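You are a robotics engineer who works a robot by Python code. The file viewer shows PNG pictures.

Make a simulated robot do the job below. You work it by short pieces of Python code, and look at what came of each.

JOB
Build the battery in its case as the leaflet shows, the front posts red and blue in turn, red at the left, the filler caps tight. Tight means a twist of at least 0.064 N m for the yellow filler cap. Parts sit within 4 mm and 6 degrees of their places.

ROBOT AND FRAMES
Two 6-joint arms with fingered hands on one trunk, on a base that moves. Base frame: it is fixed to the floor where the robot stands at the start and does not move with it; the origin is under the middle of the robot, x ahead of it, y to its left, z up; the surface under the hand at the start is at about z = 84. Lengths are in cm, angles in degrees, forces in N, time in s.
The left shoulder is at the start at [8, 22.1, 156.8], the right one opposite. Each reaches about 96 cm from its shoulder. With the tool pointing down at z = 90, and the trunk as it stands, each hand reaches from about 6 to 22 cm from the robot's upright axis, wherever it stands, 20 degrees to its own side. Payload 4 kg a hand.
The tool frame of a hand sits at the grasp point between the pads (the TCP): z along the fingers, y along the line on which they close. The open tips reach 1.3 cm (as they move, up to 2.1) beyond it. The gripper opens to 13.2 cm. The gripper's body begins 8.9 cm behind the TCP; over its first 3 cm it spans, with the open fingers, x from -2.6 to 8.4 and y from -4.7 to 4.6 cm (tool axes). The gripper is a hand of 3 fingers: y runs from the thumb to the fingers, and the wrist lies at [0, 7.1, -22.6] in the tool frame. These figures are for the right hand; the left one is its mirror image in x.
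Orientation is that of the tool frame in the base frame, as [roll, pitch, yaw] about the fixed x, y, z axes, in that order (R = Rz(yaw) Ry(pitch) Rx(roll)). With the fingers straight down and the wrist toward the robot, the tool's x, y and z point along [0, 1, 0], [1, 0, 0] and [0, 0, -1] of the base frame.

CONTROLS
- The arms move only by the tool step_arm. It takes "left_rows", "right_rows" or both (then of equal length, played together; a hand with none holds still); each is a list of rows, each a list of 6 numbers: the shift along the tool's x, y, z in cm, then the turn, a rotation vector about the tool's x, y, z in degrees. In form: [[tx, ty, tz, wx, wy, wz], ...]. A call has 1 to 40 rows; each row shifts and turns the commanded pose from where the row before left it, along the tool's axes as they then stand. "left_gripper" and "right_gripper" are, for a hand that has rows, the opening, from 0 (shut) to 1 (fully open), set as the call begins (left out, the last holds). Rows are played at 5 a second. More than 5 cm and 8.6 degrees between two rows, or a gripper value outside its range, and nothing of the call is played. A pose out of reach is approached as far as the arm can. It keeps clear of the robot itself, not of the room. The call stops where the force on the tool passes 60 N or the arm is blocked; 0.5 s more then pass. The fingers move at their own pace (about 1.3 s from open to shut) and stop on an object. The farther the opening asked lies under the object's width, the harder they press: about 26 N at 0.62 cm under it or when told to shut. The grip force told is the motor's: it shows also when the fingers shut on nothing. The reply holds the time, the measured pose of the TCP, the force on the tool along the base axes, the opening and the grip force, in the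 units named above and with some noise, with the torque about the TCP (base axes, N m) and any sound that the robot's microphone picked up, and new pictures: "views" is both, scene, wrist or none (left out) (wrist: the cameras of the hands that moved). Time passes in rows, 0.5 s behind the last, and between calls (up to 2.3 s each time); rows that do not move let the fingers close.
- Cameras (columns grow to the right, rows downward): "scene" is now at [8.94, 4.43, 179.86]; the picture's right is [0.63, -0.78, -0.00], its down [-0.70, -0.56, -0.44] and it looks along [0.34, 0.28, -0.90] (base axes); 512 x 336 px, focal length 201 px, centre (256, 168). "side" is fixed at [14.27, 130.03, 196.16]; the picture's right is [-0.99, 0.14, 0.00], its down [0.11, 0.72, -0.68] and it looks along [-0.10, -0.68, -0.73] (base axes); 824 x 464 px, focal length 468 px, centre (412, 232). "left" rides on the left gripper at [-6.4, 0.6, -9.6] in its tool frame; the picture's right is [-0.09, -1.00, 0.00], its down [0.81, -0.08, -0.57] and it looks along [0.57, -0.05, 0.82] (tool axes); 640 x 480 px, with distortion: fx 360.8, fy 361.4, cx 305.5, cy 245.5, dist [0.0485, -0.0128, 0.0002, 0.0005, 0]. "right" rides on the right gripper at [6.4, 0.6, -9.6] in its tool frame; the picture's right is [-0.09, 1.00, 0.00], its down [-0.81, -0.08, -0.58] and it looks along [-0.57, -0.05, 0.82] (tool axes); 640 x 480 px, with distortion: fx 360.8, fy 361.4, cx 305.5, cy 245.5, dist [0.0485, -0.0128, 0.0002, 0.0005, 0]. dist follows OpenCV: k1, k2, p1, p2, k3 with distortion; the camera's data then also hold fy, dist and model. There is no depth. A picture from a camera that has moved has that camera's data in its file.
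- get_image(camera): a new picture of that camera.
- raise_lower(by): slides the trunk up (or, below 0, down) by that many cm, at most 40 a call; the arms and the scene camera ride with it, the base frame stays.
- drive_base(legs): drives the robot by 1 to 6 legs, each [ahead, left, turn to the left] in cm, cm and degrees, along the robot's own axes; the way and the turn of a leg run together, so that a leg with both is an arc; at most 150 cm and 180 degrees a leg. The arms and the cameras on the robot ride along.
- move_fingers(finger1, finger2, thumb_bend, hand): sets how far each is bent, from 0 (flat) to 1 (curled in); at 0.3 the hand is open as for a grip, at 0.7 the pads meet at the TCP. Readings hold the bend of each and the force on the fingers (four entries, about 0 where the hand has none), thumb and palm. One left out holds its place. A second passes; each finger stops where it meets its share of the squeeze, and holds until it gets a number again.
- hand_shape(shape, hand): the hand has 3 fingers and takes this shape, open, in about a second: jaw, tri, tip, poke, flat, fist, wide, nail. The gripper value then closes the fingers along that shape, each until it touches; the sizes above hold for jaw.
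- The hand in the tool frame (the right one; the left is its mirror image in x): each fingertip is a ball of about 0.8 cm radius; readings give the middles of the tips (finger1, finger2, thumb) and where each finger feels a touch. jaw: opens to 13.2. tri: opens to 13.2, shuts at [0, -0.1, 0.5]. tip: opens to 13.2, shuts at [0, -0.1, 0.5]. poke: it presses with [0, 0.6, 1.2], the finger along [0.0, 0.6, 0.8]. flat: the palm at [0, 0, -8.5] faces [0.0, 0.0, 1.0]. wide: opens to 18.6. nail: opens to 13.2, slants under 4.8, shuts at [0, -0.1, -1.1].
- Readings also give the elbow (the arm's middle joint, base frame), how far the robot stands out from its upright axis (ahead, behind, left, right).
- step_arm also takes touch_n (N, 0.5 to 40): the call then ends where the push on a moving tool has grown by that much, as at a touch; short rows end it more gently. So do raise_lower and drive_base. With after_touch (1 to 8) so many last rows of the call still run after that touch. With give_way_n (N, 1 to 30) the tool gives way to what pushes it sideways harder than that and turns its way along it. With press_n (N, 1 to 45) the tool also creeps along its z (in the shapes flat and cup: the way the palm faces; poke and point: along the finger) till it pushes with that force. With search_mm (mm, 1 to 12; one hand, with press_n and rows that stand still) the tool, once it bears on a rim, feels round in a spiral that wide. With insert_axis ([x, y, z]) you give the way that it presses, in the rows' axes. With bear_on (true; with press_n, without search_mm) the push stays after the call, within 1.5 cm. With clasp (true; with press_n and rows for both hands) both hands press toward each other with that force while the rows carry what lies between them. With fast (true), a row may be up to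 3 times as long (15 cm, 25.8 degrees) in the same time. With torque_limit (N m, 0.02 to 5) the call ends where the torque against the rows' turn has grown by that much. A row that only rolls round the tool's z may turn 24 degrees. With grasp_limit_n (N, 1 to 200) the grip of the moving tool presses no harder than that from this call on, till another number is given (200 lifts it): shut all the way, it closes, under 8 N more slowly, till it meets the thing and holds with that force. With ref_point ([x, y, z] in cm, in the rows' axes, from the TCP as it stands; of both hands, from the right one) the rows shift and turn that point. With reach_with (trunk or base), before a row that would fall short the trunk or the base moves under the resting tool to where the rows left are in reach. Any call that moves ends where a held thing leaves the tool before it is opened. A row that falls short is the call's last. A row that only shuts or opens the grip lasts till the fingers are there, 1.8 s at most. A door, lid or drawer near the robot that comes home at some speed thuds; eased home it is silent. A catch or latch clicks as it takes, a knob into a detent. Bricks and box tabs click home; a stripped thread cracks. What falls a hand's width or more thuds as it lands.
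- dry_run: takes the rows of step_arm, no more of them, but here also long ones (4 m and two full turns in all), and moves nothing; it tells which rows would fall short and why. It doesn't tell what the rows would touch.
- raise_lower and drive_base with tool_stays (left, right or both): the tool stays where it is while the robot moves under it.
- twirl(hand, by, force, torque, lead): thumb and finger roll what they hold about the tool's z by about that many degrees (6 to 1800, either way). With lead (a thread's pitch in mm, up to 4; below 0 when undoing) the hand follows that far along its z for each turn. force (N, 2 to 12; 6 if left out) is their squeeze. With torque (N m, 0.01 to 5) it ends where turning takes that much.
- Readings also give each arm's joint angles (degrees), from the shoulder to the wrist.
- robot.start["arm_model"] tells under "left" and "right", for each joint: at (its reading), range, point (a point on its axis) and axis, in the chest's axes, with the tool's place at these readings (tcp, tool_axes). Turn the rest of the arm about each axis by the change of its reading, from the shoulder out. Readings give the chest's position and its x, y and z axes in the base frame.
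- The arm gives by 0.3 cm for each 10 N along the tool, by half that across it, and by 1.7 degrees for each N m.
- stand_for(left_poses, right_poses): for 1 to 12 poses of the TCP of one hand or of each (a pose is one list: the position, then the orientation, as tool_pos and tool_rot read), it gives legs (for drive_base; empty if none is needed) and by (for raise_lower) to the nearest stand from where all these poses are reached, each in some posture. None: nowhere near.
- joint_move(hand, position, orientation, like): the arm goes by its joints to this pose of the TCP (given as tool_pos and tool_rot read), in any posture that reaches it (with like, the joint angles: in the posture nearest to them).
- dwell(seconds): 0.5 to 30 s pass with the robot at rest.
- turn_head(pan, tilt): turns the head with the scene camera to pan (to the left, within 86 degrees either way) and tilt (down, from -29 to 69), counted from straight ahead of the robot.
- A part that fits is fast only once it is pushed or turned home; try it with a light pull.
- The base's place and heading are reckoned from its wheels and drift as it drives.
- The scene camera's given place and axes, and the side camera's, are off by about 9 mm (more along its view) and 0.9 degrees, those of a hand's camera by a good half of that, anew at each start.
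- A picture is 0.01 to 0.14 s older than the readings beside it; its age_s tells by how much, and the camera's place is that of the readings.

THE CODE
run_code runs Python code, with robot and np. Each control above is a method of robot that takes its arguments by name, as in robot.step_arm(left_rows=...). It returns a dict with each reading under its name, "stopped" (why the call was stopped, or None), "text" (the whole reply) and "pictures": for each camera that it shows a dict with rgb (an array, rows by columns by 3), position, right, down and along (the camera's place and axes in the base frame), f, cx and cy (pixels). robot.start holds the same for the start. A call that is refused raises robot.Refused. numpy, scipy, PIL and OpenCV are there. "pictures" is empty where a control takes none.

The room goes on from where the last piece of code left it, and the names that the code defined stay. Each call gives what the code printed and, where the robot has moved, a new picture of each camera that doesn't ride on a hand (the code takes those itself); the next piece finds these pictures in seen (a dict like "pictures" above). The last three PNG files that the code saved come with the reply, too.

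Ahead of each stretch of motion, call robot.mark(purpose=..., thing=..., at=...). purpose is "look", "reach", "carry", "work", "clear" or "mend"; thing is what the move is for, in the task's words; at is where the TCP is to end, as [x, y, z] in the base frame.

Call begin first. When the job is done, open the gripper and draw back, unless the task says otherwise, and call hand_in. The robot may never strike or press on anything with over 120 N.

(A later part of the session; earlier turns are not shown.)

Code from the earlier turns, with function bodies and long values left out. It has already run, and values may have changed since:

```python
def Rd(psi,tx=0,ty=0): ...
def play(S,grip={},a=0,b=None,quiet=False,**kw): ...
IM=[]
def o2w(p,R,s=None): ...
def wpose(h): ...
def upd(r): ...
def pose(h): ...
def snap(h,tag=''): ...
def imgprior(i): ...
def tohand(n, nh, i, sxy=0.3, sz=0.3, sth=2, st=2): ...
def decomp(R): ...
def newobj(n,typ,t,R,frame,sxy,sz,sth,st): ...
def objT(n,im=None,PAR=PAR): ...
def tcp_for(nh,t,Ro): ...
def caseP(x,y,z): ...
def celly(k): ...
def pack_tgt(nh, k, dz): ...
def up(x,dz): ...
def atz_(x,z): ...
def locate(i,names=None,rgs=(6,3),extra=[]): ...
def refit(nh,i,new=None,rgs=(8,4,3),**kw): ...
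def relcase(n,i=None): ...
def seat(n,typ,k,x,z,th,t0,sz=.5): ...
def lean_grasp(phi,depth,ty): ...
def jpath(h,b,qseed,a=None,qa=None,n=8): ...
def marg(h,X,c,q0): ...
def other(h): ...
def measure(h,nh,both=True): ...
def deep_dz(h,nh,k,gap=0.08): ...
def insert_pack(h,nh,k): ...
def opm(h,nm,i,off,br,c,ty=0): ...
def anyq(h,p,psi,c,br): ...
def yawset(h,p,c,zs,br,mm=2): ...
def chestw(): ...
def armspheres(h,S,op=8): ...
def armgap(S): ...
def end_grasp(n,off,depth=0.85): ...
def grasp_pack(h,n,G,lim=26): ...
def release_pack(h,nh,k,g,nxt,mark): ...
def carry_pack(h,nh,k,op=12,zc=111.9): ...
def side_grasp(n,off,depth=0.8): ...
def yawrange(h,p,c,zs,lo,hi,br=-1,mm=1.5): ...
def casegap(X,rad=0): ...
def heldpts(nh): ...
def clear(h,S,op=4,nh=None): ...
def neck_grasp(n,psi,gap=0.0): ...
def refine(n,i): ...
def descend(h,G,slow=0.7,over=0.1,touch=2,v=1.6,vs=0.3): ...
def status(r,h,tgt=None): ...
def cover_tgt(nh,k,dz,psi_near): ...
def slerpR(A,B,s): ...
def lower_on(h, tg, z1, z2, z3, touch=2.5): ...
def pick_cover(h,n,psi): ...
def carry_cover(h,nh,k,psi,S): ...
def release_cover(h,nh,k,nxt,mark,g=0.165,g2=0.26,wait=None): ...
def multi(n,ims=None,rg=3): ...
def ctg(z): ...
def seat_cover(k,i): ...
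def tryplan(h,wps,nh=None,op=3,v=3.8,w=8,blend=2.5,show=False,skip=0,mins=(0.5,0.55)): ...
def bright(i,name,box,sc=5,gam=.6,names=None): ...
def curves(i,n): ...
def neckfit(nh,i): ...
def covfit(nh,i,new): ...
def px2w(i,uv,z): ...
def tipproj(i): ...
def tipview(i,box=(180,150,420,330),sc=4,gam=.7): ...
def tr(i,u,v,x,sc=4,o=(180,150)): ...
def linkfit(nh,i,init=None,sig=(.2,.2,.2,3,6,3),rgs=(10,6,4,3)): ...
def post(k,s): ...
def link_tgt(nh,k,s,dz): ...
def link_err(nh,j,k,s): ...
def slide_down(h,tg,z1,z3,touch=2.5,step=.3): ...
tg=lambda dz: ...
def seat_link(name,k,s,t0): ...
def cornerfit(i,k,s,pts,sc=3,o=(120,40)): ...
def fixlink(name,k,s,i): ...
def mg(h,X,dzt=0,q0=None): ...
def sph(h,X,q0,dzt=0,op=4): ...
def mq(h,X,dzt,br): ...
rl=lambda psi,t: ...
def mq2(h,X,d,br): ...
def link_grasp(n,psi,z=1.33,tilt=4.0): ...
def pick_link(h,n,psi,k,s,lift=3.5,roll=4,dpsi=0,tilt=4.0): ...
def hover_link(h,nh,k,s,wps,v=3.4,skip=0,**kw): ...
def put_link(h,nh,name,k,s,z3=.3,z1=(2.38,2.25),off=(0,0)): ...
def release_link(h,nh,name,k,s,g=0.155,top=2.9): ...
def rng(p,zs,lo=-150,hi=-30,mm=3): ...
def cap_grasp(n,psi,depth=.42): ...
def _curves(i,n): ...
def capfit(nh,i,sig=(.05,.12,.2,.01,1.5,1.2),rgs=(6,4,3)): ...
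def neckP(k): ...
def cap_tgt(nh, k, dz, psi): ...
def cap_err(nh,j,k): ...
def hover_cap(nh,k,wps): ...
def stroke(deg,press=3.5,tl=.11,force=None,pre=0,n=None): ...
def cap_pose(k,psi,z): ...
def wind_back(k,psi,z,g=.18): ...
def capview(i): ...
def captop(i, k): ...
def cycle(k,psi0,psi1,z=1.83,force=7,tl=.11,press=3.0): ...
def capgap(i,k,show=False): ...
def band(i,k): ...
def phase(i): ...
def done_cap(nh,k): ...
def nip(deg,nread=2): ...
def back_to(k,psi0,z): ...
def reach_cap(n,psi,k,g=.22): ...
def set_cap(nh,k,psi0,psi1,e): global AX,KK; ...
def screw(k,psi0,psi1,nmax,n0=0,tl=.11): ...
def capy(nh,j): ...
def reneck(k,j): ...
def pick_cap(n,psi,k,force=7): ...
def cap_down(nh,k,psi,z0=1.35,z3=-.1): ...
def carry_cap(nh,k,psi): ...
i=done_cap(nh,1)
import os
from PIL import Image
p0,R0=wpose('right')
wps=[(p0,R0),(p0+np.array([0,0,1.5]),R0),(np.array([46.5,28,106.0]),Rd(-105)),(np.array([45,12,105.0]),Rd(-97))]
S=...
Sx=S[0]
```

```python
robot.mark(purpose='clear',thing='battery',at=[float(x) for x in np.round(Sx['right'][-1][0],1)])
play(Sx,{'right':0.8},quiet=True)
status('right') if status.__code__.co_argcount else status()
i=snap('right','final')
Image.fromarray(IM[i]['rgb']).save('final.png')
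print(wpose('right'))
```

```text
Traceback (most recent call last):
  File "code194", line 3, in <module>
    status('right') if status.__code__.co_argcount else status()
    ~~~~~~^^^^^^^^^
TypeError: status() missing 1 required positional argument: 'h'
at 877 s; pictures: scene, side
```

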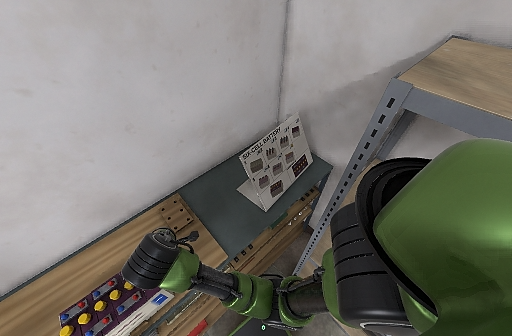

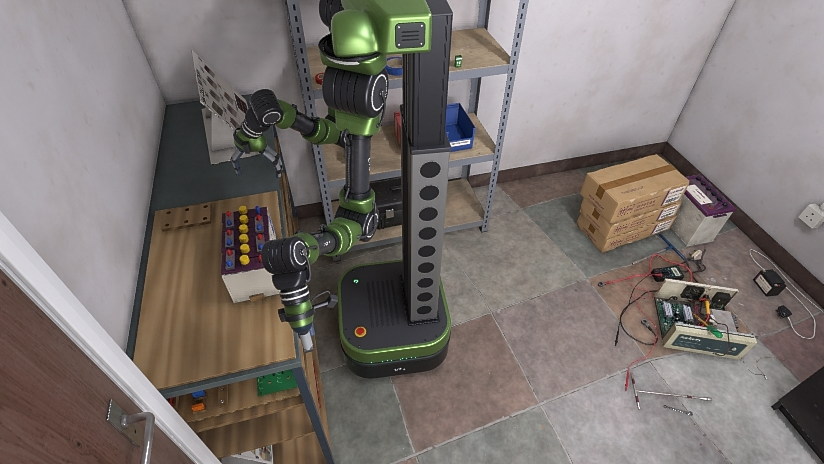

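```python
i=snap('right','final')
Image.fromarray(IM[i]['rgb']).resize((1280,960),Image.LANCZOS).save('final.png')
print(wpose('right'))
s=seen['side']['rgb']
Image.fromarray(s[185:325,180:320]).resize((980,980),Image.LANCZOS).save('side_crop.png')
s=seen['scene']['rgb']
Image.fromarray(s[105:215,225:325]).resize((900,990),Image.LANCZOS).save('leaf.png')
```

```text
(array([ 44.78,  12.15, 105.12]), array([[-0.13, -0.99,  0.01],
       [-0.99,  0.13,  0.  ],
       [-0.  , -0.01, -1.  ]]))
at 877 s; pictures: final.png, side_crop.png, leaf.png
```

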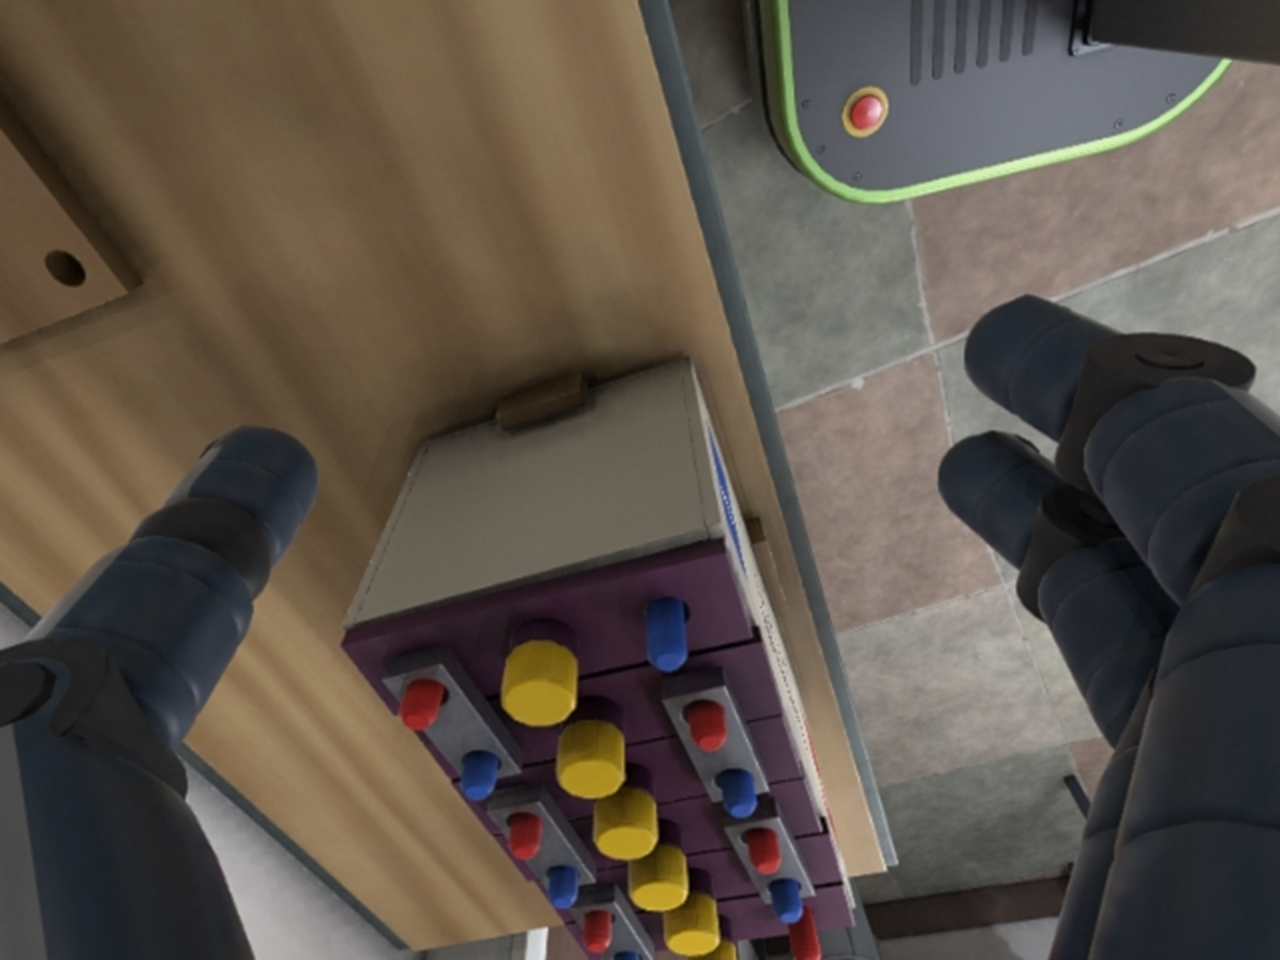

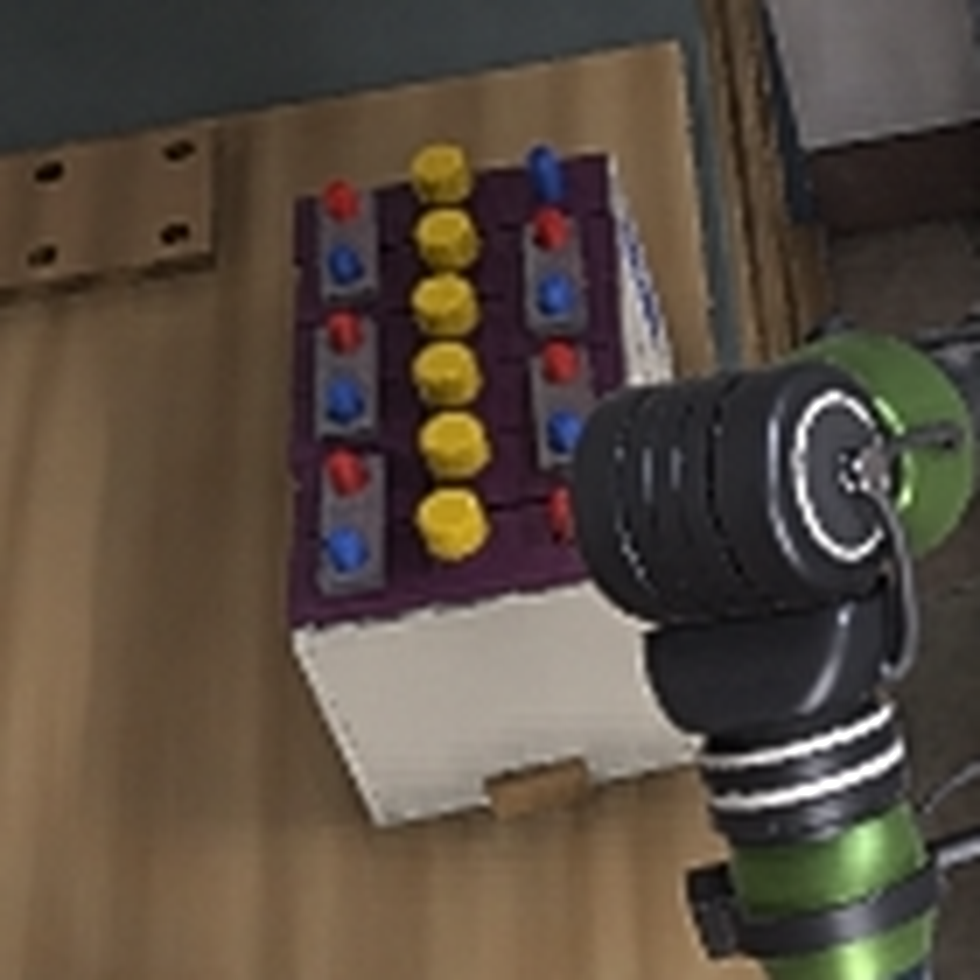

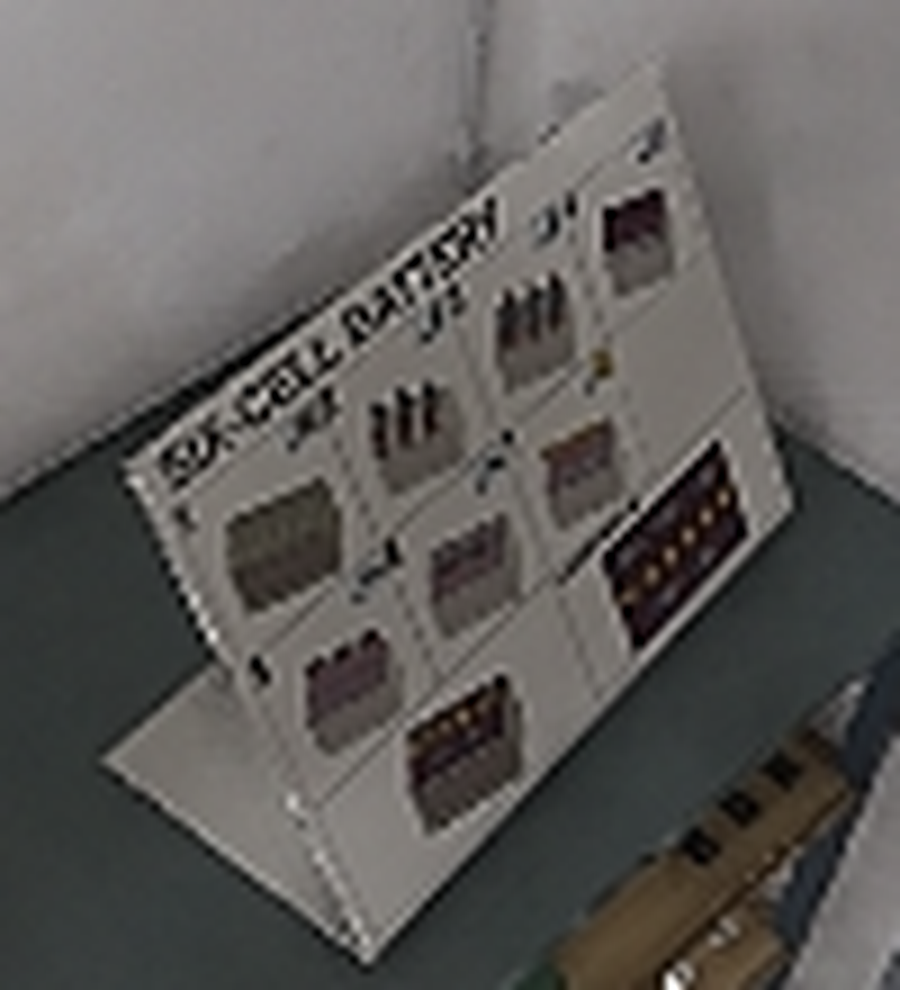

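Request:
hand_in()

```text
Handed in.
```

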